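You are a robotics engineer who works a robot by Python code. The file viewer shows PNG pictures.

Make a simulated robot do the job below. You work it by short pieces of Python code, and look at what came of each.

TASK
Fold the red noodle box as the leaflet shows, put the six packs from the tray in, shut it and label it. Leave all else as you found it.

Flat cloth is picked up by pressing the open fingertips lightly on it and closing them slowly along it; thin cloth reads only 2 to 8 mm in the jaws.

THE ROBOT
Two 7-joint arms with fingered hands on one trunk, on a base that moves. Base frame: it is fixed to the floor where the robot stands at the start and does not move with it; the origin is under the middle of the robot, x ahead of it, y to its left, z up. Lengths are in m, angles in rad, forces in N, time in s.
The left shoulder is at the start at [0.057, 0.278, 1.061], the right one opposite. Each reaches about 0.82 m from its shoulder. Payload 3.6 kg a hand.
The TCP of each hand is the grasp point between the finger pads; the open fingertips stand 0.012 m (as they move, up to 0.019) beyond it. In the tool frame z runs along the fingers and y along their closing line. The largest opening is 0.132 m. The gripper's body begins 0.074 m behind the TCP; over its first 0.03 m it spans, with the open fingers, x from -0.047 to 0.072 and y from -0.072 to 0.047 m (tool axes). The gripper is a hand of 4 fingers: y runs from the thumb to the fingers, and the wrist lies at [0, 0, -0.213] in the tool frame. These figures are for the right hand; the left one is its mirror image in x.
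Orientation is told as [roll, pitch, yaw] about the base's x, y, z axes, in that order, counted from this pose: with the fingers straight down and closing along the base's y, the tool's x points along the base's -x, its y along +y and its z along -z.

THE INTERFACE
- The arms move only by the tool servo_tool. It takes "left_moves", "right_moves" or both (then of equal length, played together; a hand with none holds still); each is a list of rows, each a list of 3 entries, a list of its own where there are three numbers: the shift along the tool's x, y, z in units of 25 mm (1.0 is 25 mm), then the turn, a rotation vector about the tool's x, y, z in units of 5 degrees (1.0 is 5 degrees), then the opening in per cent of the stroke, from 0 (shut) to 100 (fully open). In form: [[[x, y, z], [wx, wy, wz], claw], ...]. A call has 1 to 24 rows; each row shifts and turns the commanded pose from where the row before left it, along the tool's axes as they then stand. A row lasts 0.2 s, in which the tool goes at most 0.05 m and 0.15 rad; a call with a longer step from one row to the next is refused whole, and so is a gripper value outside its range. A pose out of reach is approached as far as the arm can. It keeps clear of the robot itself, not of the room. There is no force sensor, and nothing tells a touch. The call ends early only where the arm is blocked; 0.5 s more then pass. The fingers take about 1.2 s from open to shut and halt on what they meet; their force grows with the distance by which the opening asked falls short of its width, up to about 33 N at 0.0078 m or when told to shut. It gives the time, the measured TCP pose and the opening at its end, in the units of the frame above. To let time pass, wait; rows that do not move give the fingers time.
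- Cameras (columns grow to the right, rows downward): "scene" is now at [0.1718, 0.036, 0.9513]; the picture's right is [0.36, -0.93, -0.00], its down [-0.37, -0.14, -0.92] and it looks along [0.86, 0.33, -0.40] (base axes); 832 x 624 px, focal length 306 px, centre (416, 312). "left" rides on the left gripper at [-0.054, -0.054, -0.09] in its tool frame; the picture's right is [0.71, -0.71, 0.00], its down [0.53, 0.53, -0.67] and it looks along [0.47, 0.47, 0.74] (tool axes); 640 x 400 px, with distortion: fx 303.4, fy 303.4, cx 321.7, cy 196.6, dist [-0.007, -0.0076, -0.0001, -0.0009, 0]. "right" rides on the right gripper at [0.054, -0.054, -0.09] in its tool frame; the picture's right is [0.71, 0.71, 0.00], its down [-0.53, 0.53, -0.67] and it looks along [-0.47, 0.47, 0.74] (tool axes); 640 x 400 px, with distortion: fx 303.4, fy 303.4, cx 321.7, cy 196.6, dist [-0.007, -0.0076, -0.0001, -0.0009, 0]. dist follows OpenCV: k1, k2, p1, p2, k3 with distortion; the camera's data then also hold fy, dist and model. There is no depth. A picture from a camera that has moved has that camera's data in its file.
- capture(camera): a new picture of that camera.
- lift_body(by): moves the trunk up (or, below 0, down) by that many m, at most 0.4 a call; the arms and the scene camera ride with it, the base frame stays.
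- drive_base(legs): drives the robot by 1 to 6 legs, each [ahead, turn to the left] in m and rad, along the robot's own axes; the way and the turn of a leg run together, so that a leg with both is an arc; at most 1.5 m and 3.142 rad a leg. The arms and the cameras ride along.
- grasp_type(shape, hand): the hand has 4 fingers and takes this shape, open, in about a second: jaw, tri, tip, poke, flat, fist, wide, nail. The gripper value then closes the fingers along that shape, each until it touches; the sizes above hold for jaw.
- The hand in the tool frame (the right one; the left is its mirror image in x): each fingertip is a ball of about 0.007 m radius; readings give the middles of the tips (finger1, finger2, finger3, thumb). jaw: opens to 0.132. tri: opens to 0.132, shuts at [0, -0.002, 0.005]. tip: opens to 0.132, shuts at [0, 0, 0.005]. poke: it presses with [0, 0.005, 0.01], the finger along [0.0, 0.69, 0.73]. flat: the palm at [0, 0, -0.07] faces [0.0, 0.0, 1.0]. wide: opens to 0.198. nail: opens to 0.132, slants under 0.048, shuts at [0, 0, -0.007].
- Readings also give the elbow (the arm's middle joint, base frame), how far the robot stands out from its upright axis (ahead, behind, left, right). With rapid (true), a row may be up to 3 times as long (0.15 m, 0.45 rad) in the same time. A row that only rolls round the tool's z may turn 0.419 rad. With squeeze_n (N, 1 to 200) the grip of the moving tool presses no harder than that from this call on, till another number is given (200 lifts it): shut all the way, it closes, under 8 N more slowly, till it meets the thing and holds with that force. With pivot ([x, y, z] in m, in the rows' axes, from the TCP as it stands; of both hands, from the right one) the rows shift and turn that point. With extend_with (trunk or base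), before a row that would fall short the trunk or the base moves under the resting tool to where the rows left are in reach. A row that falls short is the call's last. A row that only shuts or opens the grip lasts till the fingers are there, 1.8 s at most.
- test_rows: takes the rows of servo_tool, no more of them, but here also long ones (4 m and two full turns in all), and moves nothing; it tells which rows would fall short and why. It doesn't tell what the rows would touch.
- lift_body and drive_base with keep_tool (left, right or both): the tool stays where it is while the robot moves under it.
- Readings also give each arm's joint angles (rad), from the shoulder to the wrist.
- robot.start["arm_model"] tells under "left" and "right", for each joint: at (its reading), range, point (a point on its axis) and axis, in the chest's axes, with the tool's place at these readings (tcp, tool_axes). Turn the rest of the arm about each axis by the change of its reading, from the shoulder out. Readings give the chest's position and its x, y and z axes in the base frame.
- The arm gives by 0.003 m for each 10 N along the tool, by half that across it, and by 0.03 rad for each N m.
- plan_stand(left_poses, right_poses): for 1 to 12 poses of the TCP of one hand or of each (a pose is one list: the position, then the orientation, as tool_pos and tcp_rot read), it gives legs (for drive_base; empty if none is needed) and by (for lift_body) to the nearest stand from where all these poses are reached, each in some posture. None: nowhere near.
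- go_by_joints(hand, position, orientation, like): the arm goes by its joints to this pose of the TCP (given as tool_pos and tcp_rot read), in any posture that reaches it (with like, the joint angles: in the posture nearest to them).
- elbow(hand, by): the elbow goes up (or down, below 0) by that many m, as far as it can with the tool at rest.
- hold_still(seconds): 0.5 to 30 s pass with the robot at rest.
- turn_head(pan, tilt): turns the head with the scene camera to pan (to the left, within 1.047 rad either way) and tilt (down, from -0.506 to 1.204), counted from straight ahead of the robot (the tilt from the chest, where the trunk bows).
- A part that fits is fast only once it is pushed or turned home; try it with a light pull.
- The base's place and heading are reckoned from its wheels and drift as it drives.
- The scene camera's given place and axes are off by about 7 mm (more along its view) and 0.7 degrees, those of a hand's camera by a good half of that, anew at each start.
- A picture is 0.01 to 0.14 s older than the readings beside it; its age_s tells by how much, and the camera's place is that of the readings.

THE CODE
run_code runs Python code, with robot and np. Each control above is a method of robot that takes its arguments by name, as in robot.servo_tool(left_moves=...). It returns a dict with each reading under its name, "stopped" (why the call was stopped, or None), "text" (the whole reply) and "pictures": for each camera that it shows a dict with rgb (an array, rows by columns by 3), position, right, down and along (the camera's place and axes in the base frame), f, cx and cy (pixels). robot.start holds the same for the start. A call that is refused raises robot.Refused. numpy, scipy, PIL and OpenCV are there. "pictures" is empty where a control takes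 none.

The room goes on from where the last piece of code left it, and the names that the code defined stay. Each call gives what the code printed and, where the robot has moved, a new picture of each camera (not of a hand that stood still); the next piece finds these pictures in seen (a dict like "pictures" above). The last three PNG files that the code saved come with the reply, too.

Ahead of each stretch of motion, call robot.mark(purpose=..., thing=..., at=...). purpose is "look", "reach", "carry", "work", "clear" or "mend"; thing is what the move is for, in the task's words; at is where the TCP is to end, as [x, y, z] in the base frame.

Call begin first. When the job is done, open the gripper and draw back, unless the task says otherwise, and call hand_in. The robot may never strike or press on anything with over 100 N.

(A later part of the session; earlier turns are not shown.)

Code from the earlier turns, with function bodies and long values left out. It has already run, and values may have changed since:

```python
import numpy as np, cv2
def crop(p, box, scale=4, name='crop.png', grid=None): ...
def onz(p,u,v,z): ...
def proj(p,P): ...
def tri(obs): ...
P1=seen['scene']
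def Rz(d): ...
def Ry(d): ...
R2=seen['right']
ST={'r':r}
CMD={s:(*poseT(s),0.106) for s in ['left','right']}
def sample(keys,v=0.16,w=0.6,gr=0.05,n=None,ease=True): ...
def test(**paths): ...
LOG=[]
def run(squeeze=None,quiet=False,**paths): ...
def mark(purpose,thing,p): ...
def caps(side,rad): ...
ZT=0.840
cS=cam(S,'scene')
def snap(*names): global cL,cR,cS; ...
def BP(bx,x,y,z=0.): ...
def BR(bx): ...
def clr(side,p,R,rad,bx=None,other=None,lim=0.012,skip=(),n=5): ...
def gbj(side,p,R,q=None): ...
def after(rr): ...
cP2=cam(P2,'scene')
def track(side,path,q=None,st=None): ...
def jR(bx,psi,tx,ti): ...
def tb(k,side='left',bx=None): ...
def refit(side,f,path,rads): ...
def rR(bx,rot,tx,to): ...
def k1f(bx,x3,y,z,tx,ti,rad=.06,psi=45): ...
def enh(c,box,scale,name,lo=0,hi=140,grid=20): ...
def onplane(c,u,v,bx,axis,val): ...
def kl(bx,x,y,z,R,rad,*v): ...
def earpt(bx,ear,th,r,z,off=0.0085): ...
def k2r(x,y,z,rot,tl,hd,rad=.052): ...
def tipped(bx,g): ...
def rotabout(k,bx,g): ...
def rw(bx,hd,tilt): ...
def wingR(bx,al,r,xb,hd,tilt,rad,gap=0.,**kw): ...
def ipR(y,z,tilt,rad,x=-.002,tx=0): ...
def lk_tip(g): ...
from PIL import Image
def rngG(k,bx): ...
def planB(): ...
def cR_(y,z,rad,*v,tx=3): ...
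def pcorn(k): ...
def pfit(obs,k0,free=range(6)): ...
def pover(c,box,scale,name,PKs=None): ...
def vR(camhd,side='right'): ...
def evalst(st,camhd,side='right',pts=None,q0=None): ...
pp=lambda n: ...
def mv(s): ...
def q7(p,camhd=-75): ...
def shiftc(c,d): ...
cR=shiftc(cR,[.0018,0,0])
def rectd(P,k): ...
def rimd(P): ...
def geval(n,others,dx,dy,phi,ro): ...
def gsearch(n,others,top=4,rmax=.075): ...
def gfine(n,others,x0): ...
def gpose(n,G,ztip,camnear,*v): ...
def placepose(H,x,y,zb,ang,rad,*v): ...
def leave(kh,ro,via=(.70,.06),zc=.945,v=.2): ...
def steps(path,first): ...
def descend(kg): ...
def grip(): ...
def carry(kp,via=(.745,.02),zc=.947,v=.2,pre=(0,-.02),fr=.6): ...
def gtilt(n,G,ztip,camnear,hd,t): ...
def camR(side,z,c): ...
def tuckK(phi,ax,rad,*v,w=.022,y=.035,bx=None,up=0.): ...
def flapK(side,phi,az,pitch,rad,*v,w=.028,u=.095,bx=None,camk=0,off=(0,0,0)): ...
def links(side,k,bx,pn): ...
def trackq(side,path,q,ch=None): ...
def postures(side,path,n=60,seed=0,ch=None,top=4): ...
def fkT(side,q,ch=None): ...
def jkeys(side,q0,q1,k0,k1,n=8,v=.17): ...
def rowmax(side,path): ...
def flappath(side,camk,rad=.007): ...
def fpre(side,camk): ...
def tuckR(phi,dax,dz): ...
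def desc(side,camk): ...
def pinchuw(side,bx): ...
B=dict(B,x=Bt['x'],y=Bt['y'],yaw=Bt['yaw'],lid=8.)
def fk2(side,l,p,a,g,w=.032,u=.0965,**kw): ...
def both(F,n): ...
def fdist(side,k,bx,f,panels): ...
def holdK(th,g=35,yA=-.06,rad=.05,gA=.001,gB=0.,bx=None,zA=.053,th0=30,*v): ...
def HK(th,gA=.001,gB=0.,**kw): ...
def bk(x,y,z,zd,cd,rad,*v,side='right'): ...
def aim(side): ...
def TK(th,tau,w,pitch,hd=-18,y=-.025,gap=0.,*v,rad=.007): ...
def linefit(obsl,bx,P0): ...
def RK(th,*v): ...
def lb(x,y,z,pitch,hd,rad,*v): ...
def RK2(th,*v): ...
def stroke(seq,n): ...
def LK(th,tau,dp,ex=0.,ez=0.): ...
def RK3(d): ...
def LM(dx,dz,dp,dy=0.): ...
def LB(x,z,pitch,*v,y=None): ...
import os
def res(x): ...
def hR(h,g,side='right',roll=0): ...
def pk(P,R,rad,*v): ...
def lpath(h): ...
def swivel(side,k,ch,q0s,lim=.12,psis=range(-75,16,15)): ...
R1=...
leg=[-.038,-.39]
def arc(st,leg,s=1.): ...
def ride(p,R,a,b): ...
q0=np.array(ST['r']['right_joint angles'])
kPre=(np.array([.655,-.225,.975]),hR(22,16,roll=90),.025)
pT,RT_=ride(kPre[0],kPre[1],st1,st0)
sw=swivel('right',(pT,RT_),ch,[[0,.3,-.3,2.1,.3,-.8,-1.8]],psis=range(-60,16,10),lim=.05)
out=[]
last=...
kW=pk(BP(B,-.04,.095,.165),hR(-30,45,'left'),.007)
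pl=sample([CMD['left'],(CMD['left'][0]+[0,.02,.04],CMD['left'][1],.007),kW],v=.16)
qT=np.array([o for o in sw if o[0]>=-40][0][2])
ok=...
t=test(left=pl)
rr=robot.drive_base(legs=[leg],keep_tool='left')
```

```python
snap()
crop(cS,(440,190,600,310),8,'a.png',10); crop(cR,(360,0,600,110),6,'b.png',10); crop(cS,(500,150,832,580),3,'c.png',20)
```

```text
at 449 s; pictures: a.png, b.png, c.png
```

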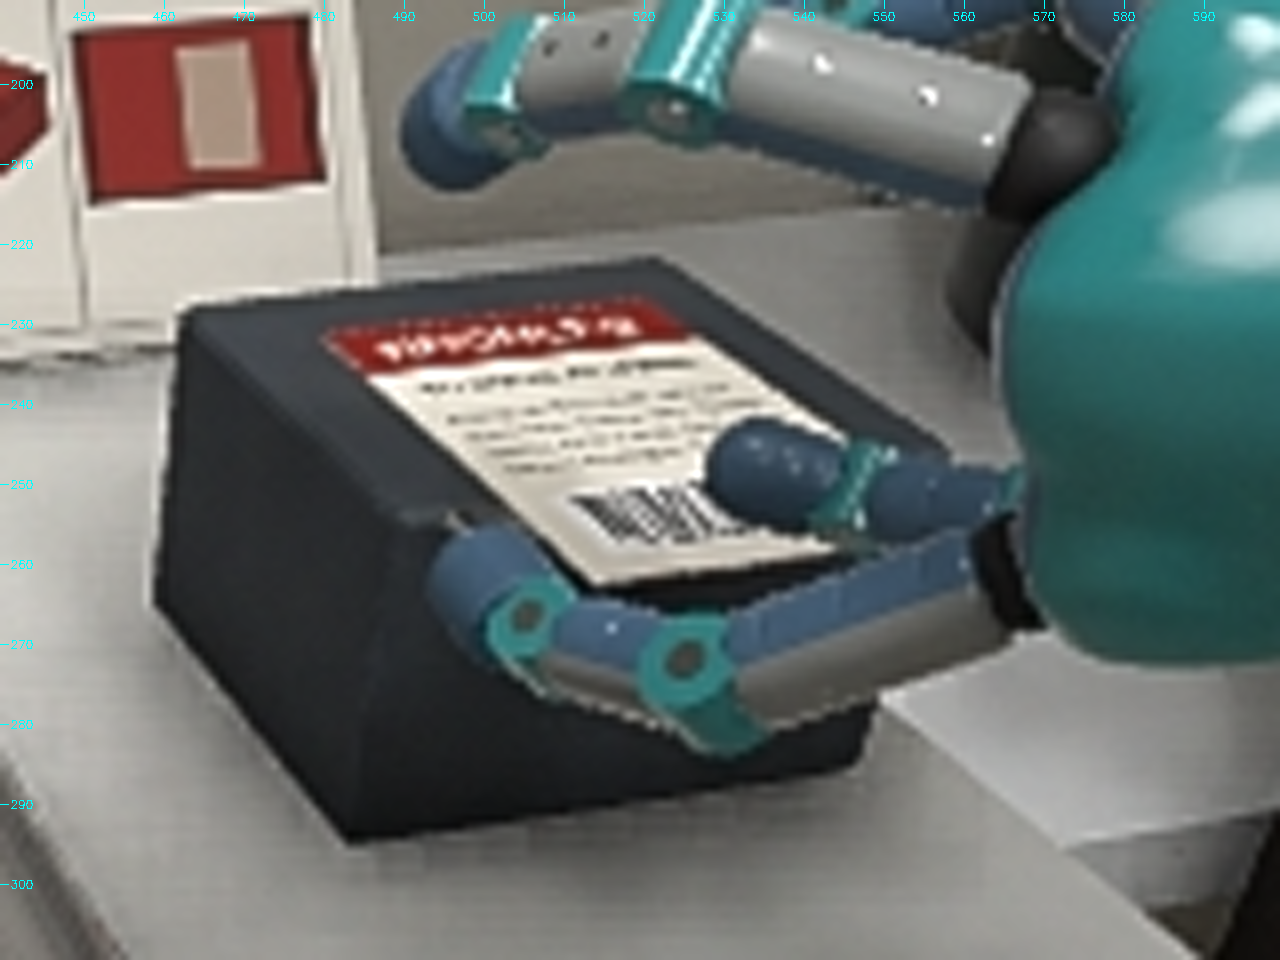

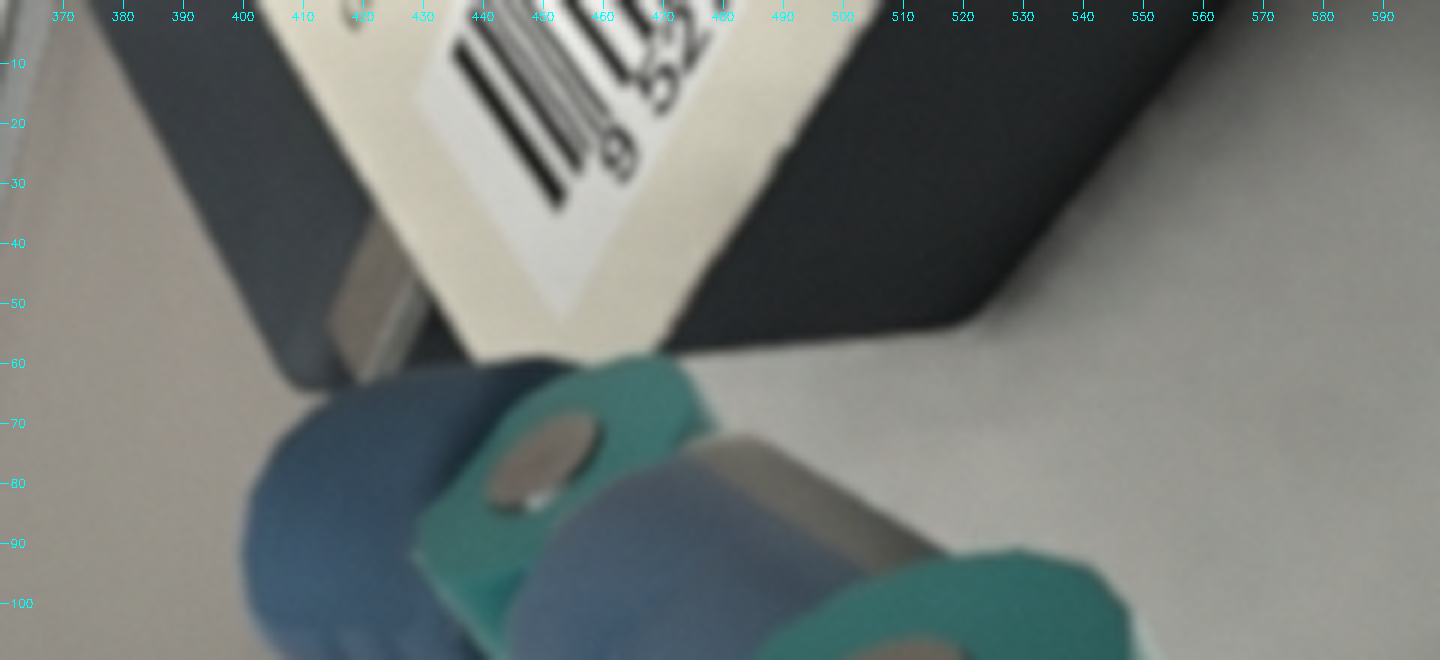

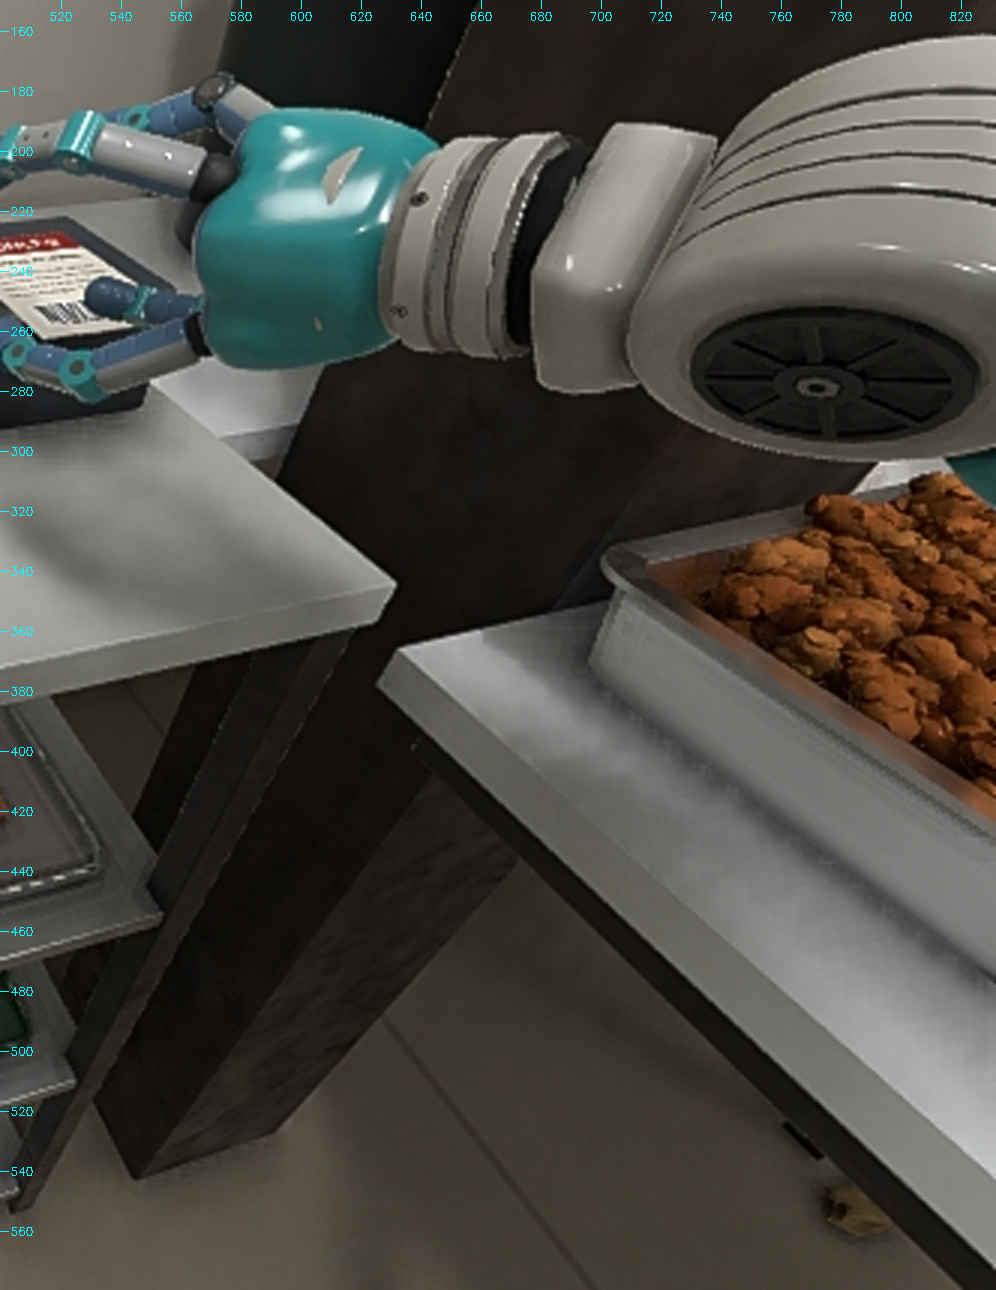

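```python
print('label FL',tri([(cS,514.1,262.6),(cR,453.3,83.2)])); print('bar',tri([(cS,516.8,257),(cR,452.3,34.5)])); print('disp bFL',tri([(cS,483.3,294.9),(cR,521.5,53.2)]),onz(cS,483.3,294.9,ZT),onz(cR,521.5,53.2,ZT))
for z in (.911,.914): print(z,[onz(cS,*uv,z).round(4).tolist() for uv in [(514.1,262.6),(479.9,231.1),(520.8,226.8)]],'R:',[onz(cR,*uv,z).round(4).tolist() for uv in [(453.3,83.2),(506.2,0),(403.2,0),(420.5,63),(430,46)]])
print('post',[onz(cS,*uv,0).round(3).tolist() for uv in [(545,541),(531,516),(592,527)]])
print('nb table',onz(cS,632.5,365.5,.80).round(3),'bin foot',onz(cS,696,371,.80).round(3),'table corner',onz(cS,632,344,ZT).round(3))
P=onz(cS,696,371,.80)
for z in (.84,.86,.88,.90): print(z,proj(cS,[P[0],P[1],z]).round(0))
```

```text
label FL (array([ 0.682, -0.243,  0.914]), [0.014236625655421494, 0.053947316466239986])
bar (array([ 0.696, -0.255,  0.915]), [0.0644684688343114, 0.24333145844178308])
disp bFL (array([ 0.716, -0.224,  0.841]), [0.22832645977478344, 0.7102774046917341]) [ 0.719 -0.225  0.84 ] [ 0.717 -0.223  0.84 ]
0.911 [[0.6876, -0.2473, 0.911], [0.8065, -0.2495, 0.911], [0.8057, -0.3279, 0.911]] R: [[0.685, -0.2398, 0.911], [0.685, -0.2755, 0.911], [0.7441, -0.2394, 0.911], [0.7104, -0.2288, 0.911], [0.7095, -0.2392, 0.911]]
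0.914 [[0.6826, -0.2438, 0.914], [0.7998, -0.2459, 0.914], [0.799, -0.3233, 0.914]] R: [[0.6823, -0.2427, 0.914], [0.6823, -0.2773, 0.914], [0.7395, -0.2423, 0.914], [0.7069, -0.2321, 0.914], [0.706, -0.2421, 0.914]]
post [[0.56, -0.476, 0.0], [0.631, -0.472, 0.0], [0.553, -0.64, 0.0]]
nb table [ 0.555 -0.38   0.8  ] bin foot [ 0.524 -0.455  0.8  ] table corner [ 0.56  -0.363  0.84 ]
0.84 [[713. 350.]]
0.86 [[722. 338.]]
0.88 [[732. 326.]]
0.9 [[743. 313.]]
at 449 s; pictures: none, as the robot has not moved
```

```python
def boxd(P,lo,hi): q=np.maximum(np.array(lo)-P,P-np.array(hi)); return np.linalg.norm(np.maximum(q,0),axis=1)+np.minimum(q.max(1),0)
OB={'label':([.6823,-.3205,.9135],[.80,-.243,.9145]),'disp':([.717,-.342,.84],[.826,-.223,.913]),'lip':([.706,-.335,.908],[.72,-.23,.913]),'post':([.555,-.64,0],[.635,-.472,2]),'table':([.56,-.365,.81],[1.1,.6,.84]),'bin':([-.2,-.8,.8],[.55,-.43,.88])}
def oclr(k,lim=.02,side='right'):
    o={}
    for nm,a,b,rr in caps(side,k[2]):
        S=np.linspace(k[0]+k[1]@a,k[0]+k[1]@b,8)
        for n,(lo,hi) in OB.items():
            d=boxd(S,lo,hi).min()-rr
            if d<(lim if n not in('post','bin') else .06) and d<o.get(n,(1,))[0]: o[n]=(d,nm)
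    return ' '.join('%s/%s:%.0f'%(v[1],n,v[0]*1000) for n,v in o.items())
RL=hR(20,0,roll=90)
def LKey(P,g,rad,*v,yaw=0): return pk(P,Rz(yaw)@Ry(g)@RL,rad,*v)
LP=np.array([.695,-.2817,.914])
keys=[CMD['right'],LKey([.652,-.272,.935],11,.026),LKey([.662,-.2817,.916],9,.022,.1),LKey(LP,8,.022,.06)]
pr=sample(keys,v=.14)
for k in pr: print(k[0].round(3),oclr(k))
print(oclr(LKey(LP,8,.007)))
r=trackq('right',pr,np.array(ST['r']['right_joint angles'])); print(r[0][-1].round(2),r[1][[0,-1]].round(3),r[2:])
t=test(right=pr); print(t[:30])
```

```text
[ 0.653 -0.237  0.967] 
[ 0.648 -0.257  0.953] f1t/label:20
[ 0.647 -0.273  0.937] f1t/label:19
[ 0.654 -0.282  0.92 ] f1t/label:15 cam/post:51 cam/bin:50
[ 0.663 -0.283  0.916] tht/label:8 cam/post:50 wristb/bin:48
[ 0.673 -0.283  0.915] tht/label:5 tht/lip:17 cam/post:50 wristb/bin:47
[ 0.684 -0.283  0.915] f2t/label:5 f1t/disp:16 f1t/lip:9 cam/post:50 wristb/bin:46
[ 0.69  -0.283  0.915] f2t/label:5 f1t/lip:4 f1t/disp:10 cam/post:50 wristb/bin:45
f2t/label:-5 f1t/lip:1 tht/disp:11 cam/post:50 wristb/bin:45
[-0.32  0.58 -0.12  1.96  0.   -0.1  -1.78] [[ 0.221 -0.472  0.993]
 [ 0.223 -0.455  0.98 ]] (np.float64(0.21190287602039204), np.float64(0.14146990963051248))
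every row is in reach
right fi
at 449 s; pictures: scene
```

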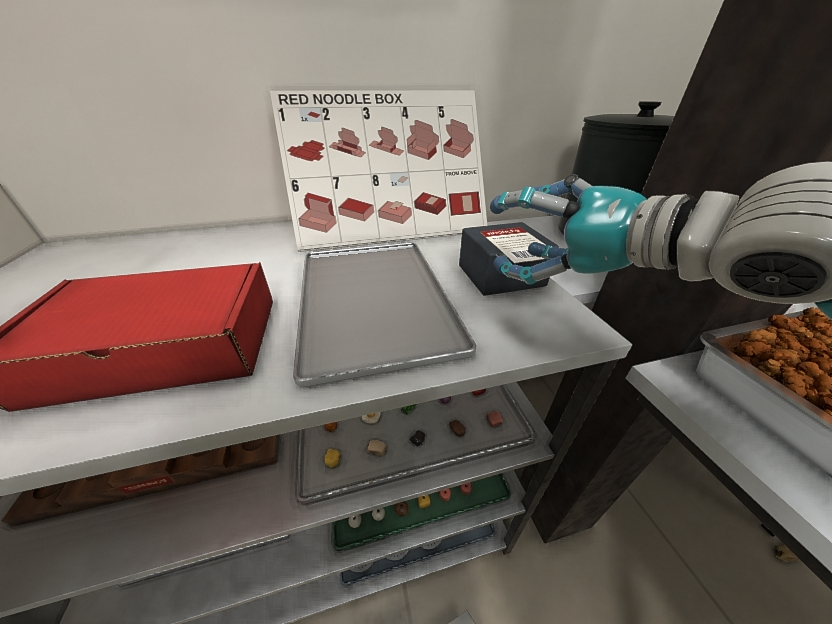

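```python
RL=hR(17,0,roll=90)
keys=[CMD['right'],LKey([.652,-.272,.936],14,.026),LKey([.662,-.2817,.9165],12,.023,.1),LKey(LP,12,.023,.06)]
pr=sample(keys,v=.14)
for k in pr[3:]: print(k[0].round(3),oclr(k))
r=trackq('right',pr,np.array(ST['r']['right_joint angles'])); print(r[0][-1].round(2),r[1][[0,-1]].round(3),r[2:])
t=test(right=pr); print(t[:30])
if t.startswith('every'):
    mark('reach','label',pr[-1][0]); run(right=pr); print(ST['r']['right_fingertips'])
    snap(); crop(cS,(450,190,650,320),6,'a.png',10); crop(cR,(180,0,500,300),3,'b.png',20)
```

```text
[ 0.654 -0.282  0.921] f1t/label:17 cam/post:55 cam/bin:54
[ 0.663 -0.283  0.917] tht/label:8 cam/post:54 cam/bin:54
[ 0.673 -0.283  0.915] tht/label:6 tht/lip:17 cam/post:54 cam/bin:59
[ 0.684 -0.283  0.915] f2t/label:5 tht/disp:17 tht/lip:10 cam/post:54
[ 0.69  -0.283  0.915] tht/label:5 f1t/lip:6 f1t/disp:12 cam/post:54
[-0.31  0.57 -0.12  2.02 -0.   -0.25 -1.77] [[ 0.222 -0.471  0.992]
 [ 0.223 -0.452  0.978]] (np.float64(0.20364532509980116), np.float64(0.10232279207840039))
every row is in reach
right fi
right p [ 0.691 -0.283  0.913] dev mm [ 0.4 -0.2 -1.5] rot dev deg [-0.08  0.2   0.24] open 0.0318 elbow [ 0.225 -0.451  0.981] q [-0.31  0.59 -0.12  2.02 -0.02 -0.25 -1.74]
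[[0.0219, 0.0002, 0.0055], [-0.0003, 0.0224, 0.0047], [-0.0217, 0.0001, 0.0049], [-0.0002, -0.0218, 0.0049]]
at 451 s; pictures: scene, right, a.png, b.png
```

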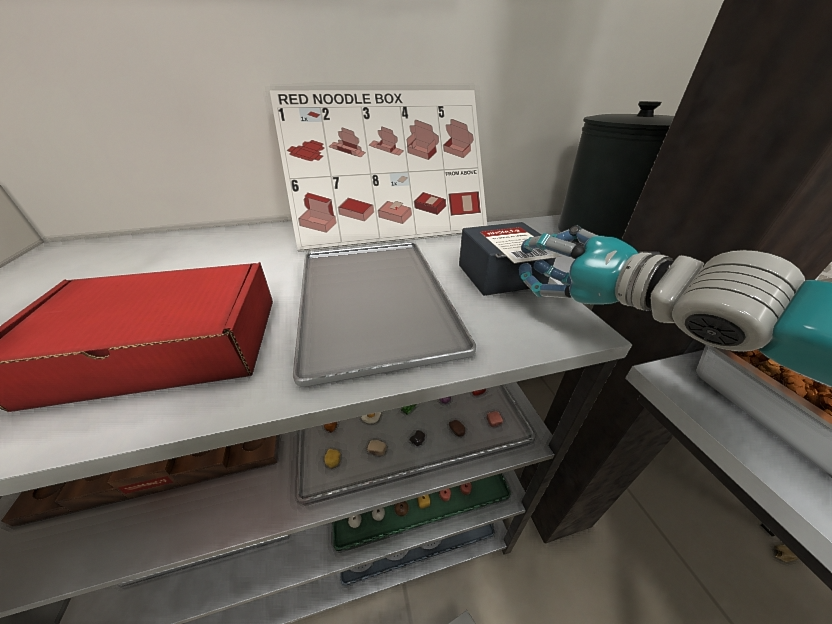

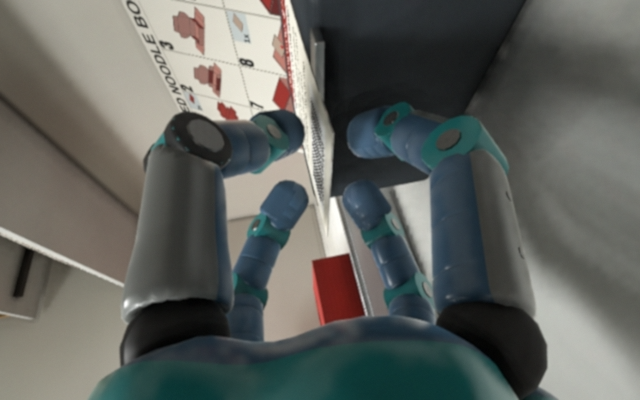

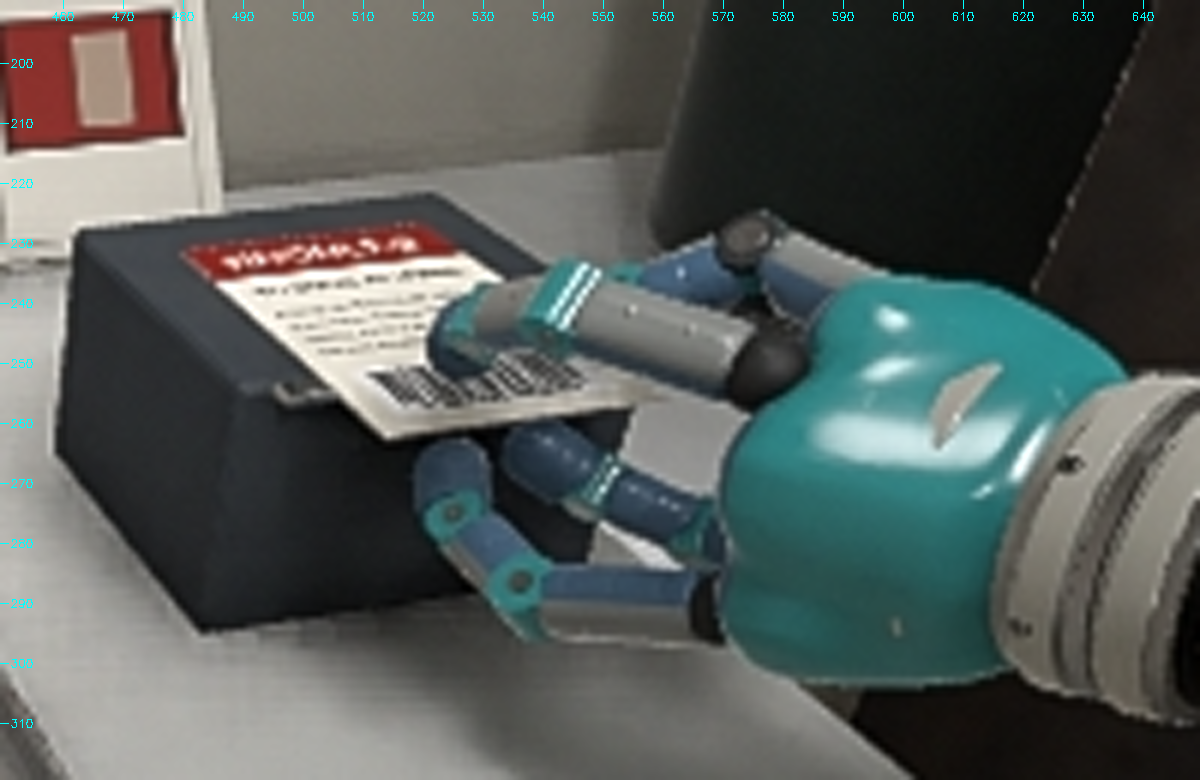

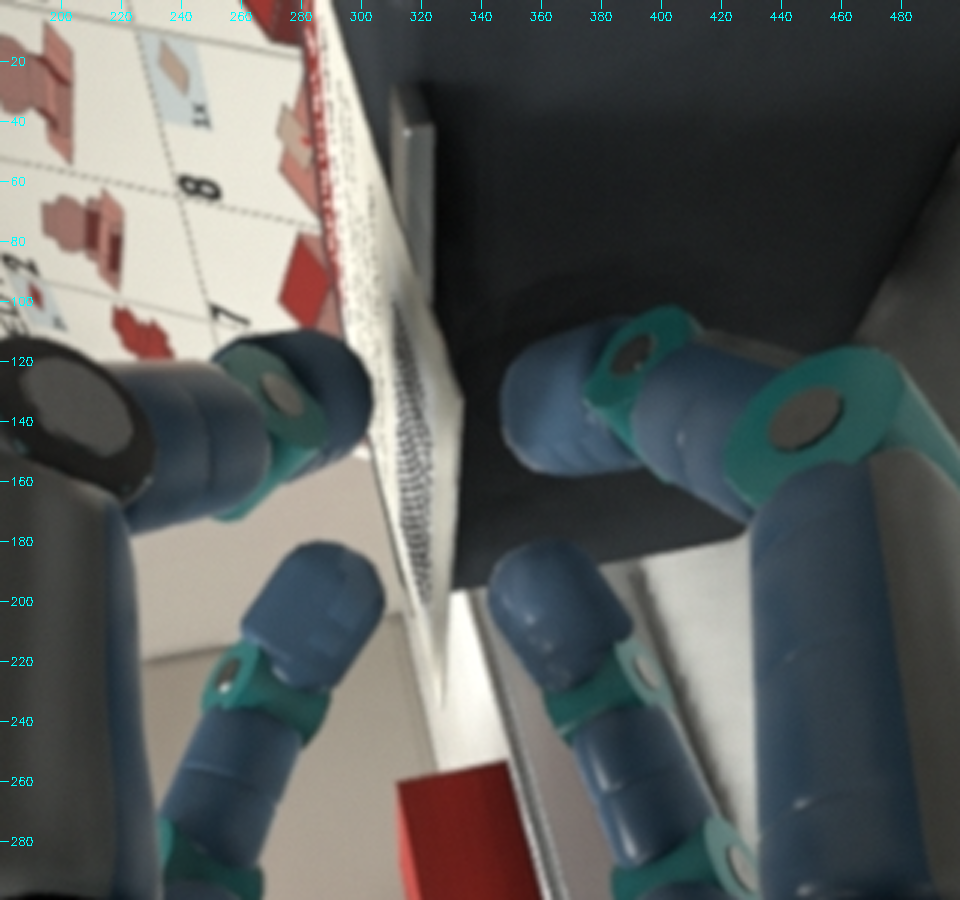

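```python
kc=LKey(LP+[.0005,0,.0012],12,.023); ks=(kc[0],kc[1],.007)
mark('reach','label',kc[0]); run(right=[kc,ks,ks],squeeze=16); print(ST['r']['right_fingertips'])
snap(); crop(cS,(450,190,650,320),6,'a.png',10); crop(cR,(180,0,500,300),3,'b.png',20)
```

```text
right p [ 0.691 -0.284  0.916] dev mm [ 0.3 -0.5  0.3] rot dev deg [-0.07  0.09  0.23] open 0.0023 elbow [ 0.226 -0.457  0.981] q [-0.31  0.59 -0.12  2.02 -0.02 -0.25 -1.74]
[[0.0056, 0.0, 0.0054], [0.0004, 0.0057, 0.0043], [-0.0063, -0.0003, 0.0047], [0.0001, -0.0067, 0.0035]]
at 453 s; pictures: scene, right, a.png, b.png
```

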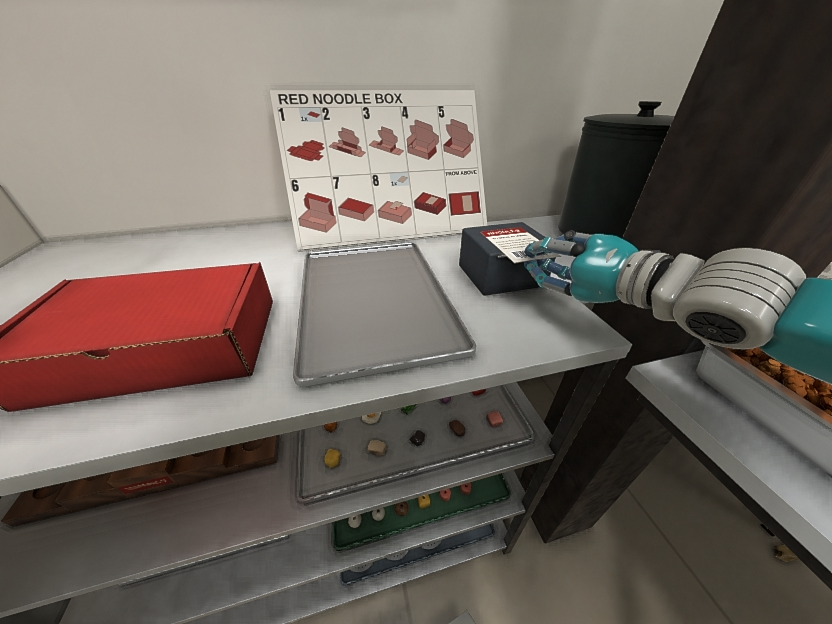

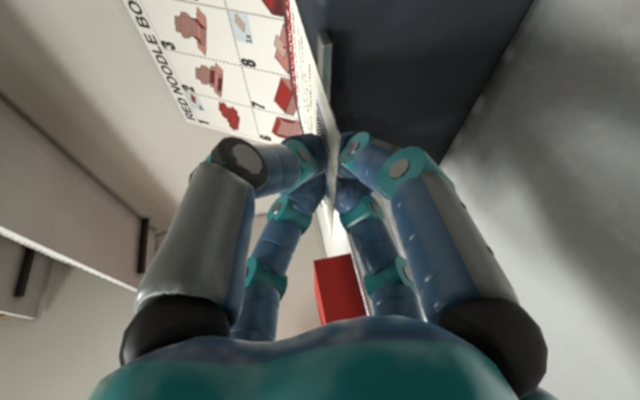

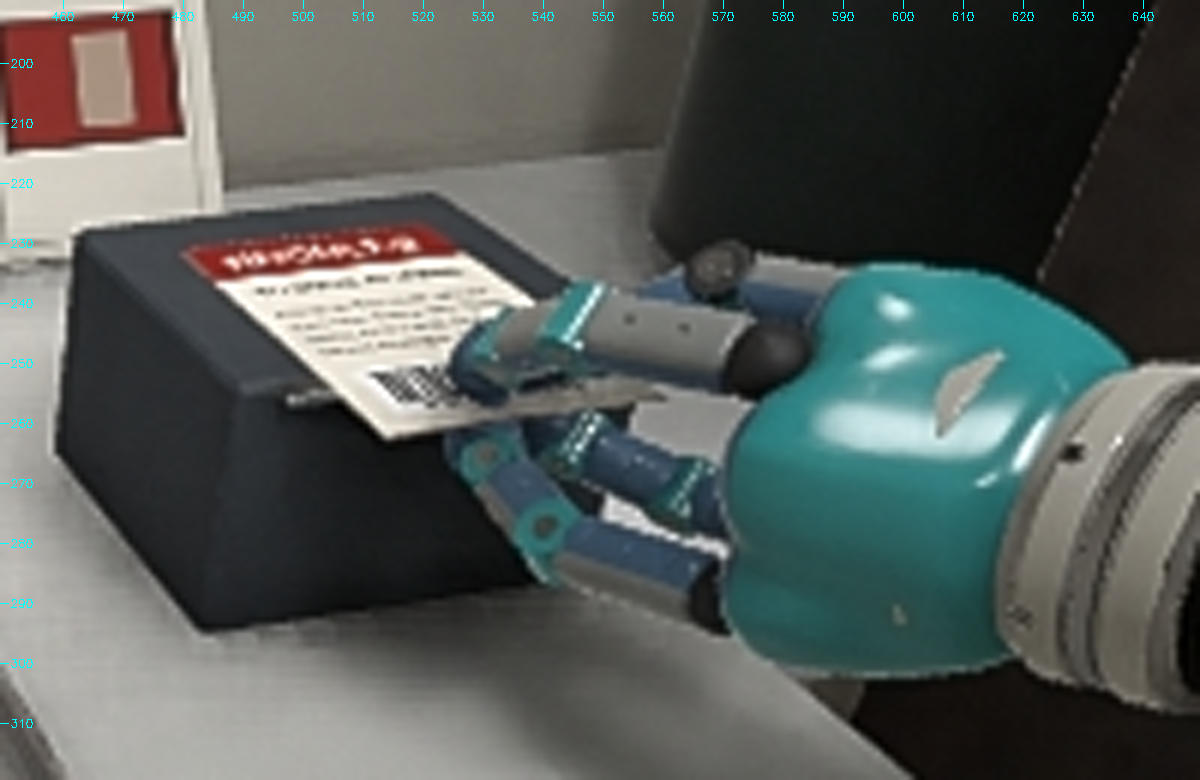

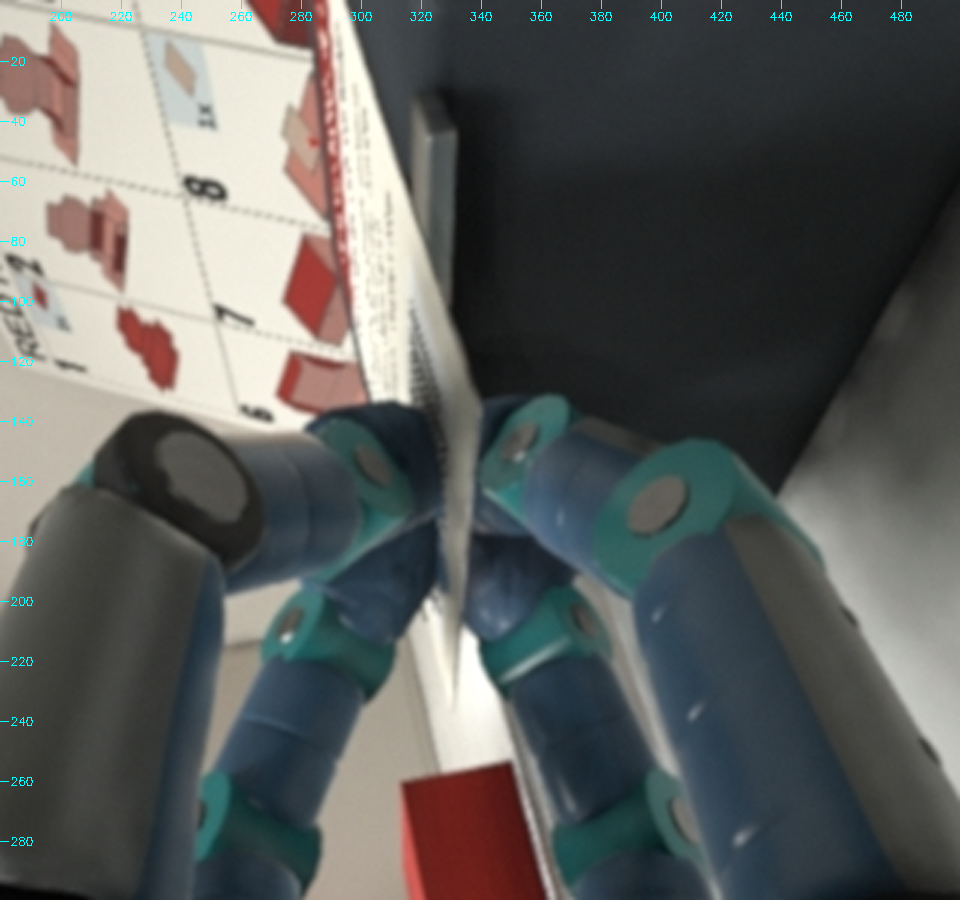

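```python
LP2=LP+[.0005,0,.0012]; FE=np.array([.7995,-.2817,.914])
def peel(a,g): return LKey(FE+Ry(a)@(LP2-FE),g,.007)
pr=[peel(2,12.5),peel(5,14),peel(8.5,16),peel(12,18),peel(14,19)]
print([k[0].round(3).tolist() for k in pr])
mark('work','label',pr[-1][0]); run(right=pr); print(ST['r']['right_fingertips'])
snap(); crop(cS,(450,190,650,320),6,'a.png',10); crop(cR,(180,0,500,300),3,'b.png',20)
```

```text
[[0.691, -0.283, 0.92], [0.691, -0.283, 0.925], [0.692, -0.283, 0.932], [0.693, -0.283, 0.938], [0.694, -0.283, 0.942]]
right p [ 0.693 -0.284  0.943] dev mm [-0.9 -0.8  0.9] rot dev deg [-0.17  0.09  0.14] open 0.0024 elbow [ 0.247 -0.487  1.004] q [-0.27  0.72 -0.12  2.14  0.14 -0.49 -1.71]
[[0.0056, 0.0, 0.0054], [0.0003, 0.0075, 0.005], [-0.0061, 0.0002, 0.004], [0.0001, -0.0067, 0.0035]]
at 454 s; pictures: scene, right, a.png, b.png
```

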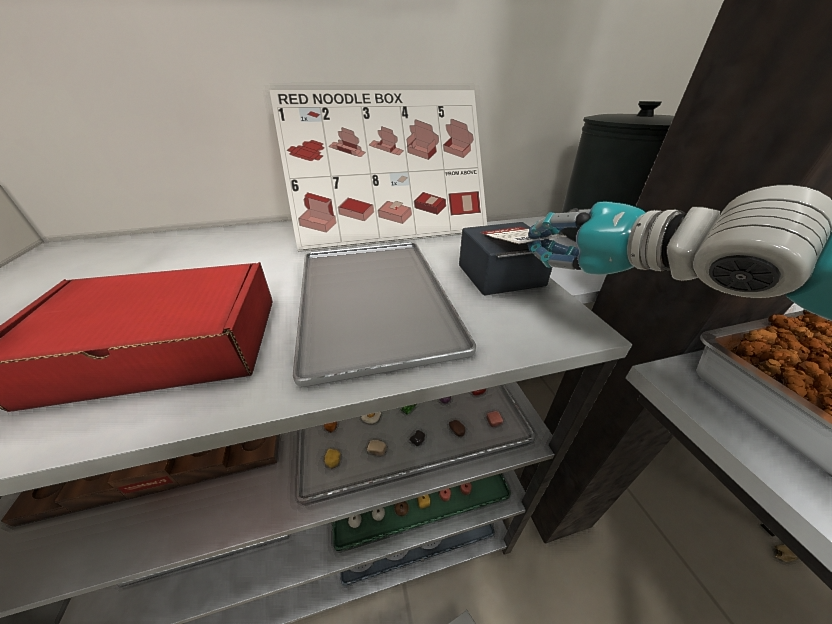

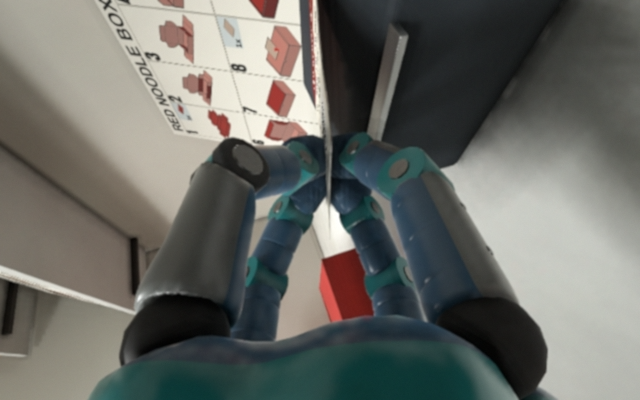

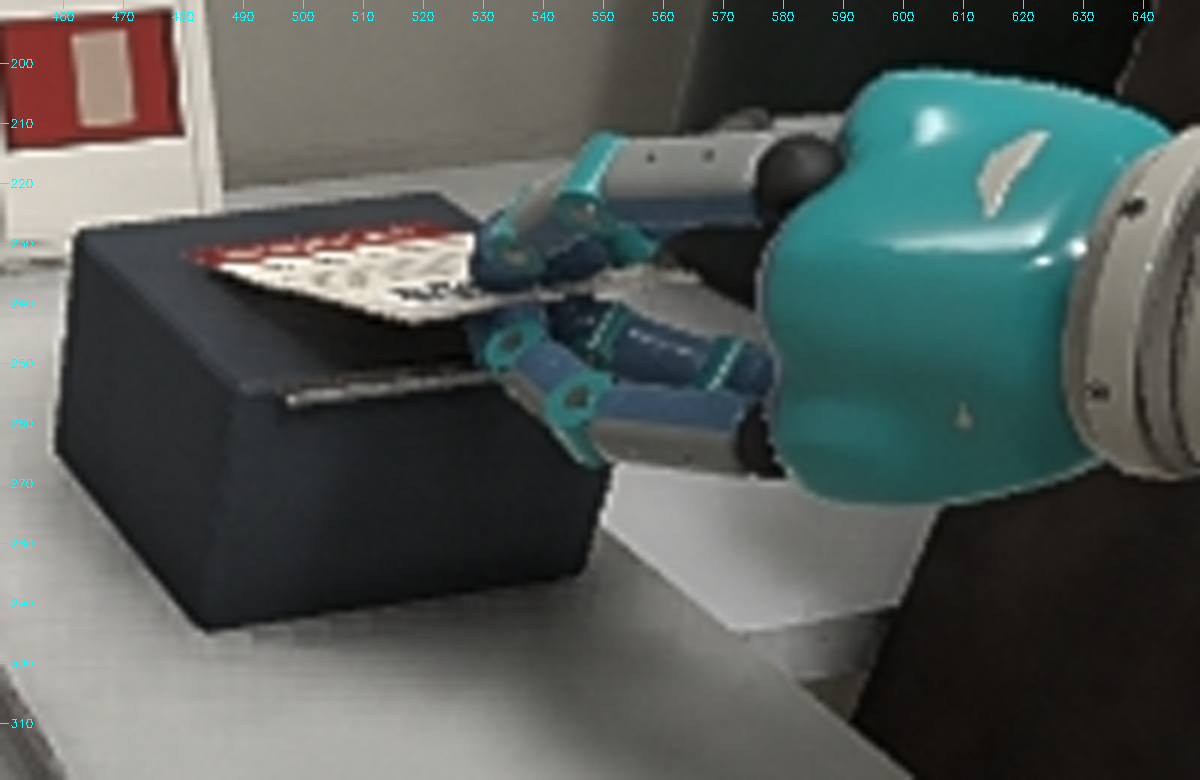

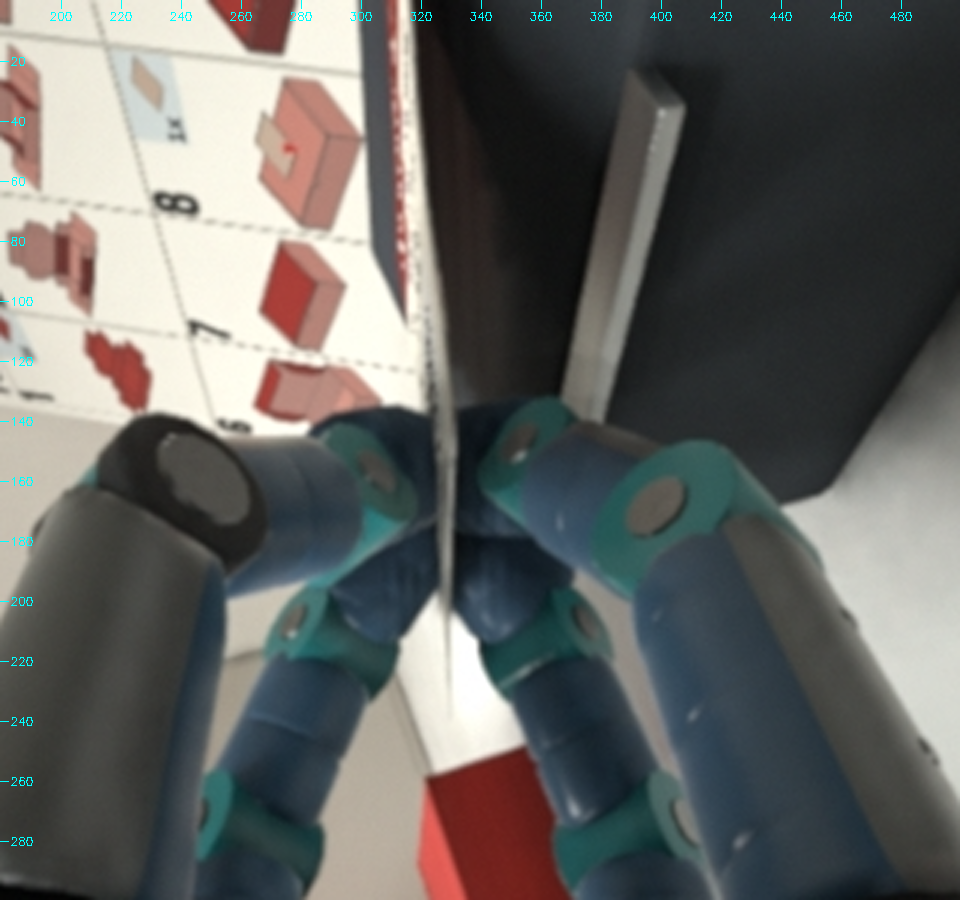

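```python
P0_=CMD['right'][0]+CMD['right'][1]@[0,0,.005]
keys=[CMD['right'],LKey(P0_+[0,0,.022],19,.007,.07),LKey([.705,-.262,.985],19,.007,.12),LKey([.712,-.20,.992],19,.007)]
pr=sample(keys,v=.14)
r=trackq('right',pr,np.array(ST['r']['right_joint angles'])); print(r[0][-1].round(2),r[1].round(3).tolist(),r[2:])
t=test(right=pr); print(t[:30])
if t.startswith('every'):
    mark('carry','label',pr[-1][0])
    if run(right=pr):
        print(ST['r']['right_fingertips'])
        rr=robot.turn_head(pan=-.02,tilt=.65); ST['r']=rr; LOG.append(rr)
        snap(); crop(cR,(180,0,500,300),3,'b.png',20)
```

```text
[-0.06  0.58 -0.23  2.27  0.03 -0.84 -1.7 ] [[0.249, -0.486, 1.002], [0.252, -0.49, 1.005], [0.26, -0.492, 1.007], [0.274, -0.484, 1.0], [0.286, -0.469, 0.988], [0.297, -0.451, 0.976], [0.303, -0.438, 0.969]] (np.float64(0.24291549728914053), np.float64(0.08300459258458448))
every row is in reach
right fi
right p [ 0.707 -0.202  0.993] dev mm [-1.  -0.1 -1.1] rot dev deg [-0.17  0.01  0.12] open 0.0023 elbow [ 0.304 -0.44   0.97 ] q [-0.06  0.59 -0.23  2.27  0.03 -0.83 -1.7 ]
[[0.0046, 0.0001, 0.0053], [0.0003, 0.0075, 0.005], [-0.0061, 0.0002, 0.004], [0.0001, -0.0067, 0.0035]]
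at 457 s; pictures: scene, right, b.png
```

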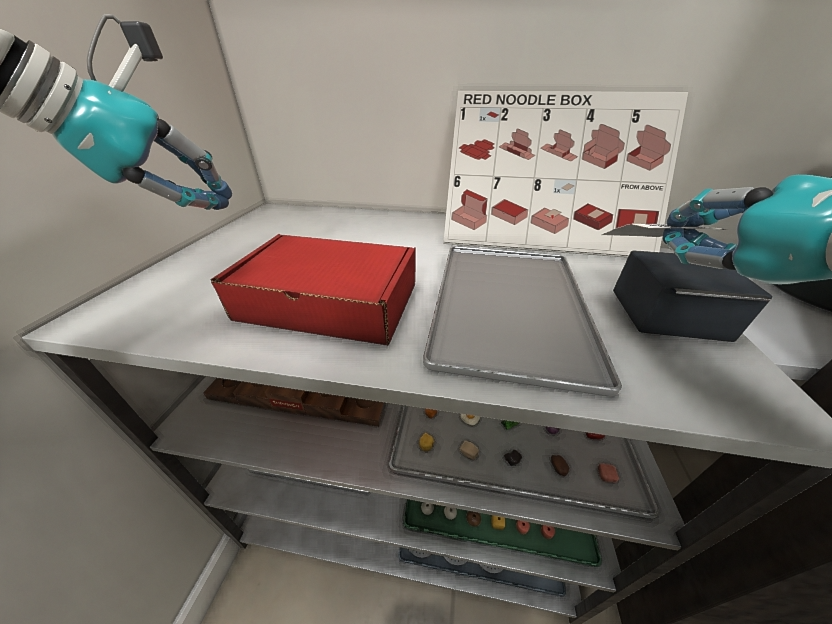

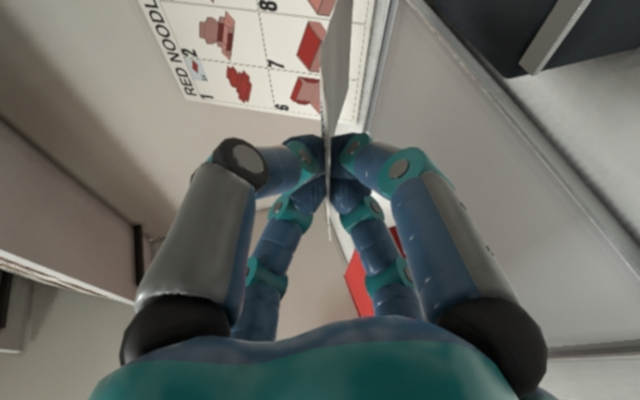

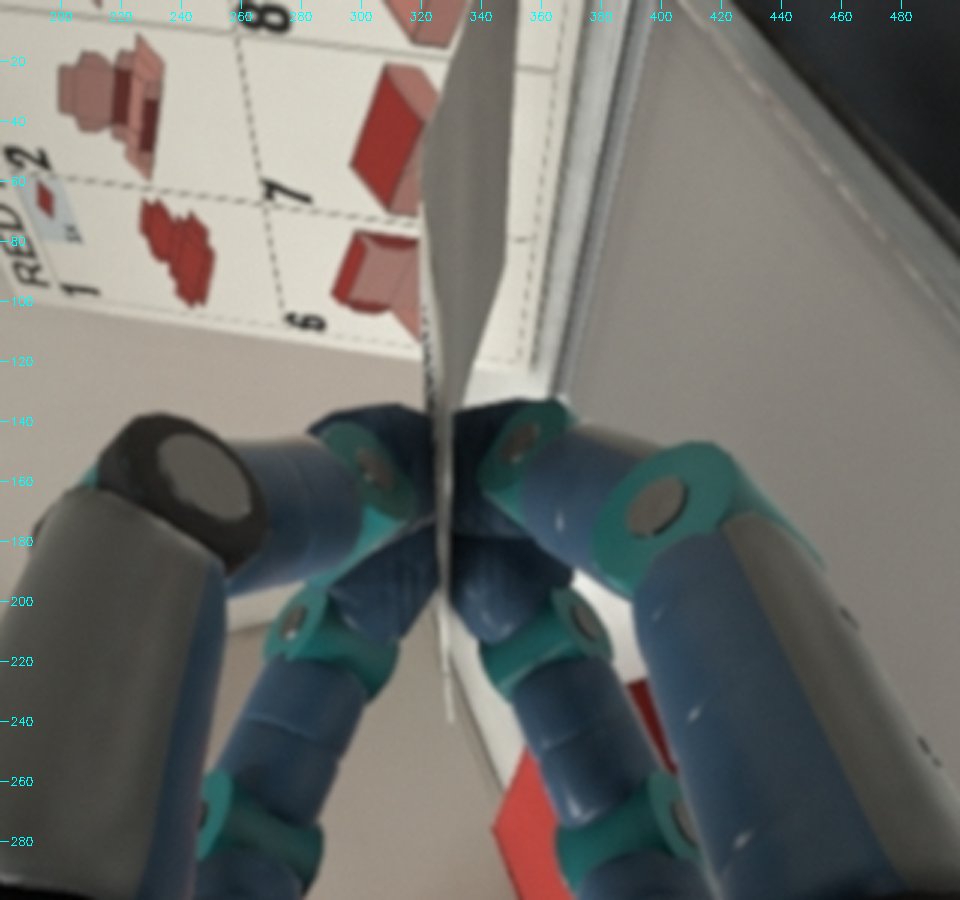

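```python
crop(cS,(590,190,760,270),8,'a.png',10); crop(cS,(200,220,430,360),6,'b.png',10); crop(cL,(200,0,640,280),3,'c.png',20)
```

```text
at 457 s; pictures: a.png, b.png, c.png
```

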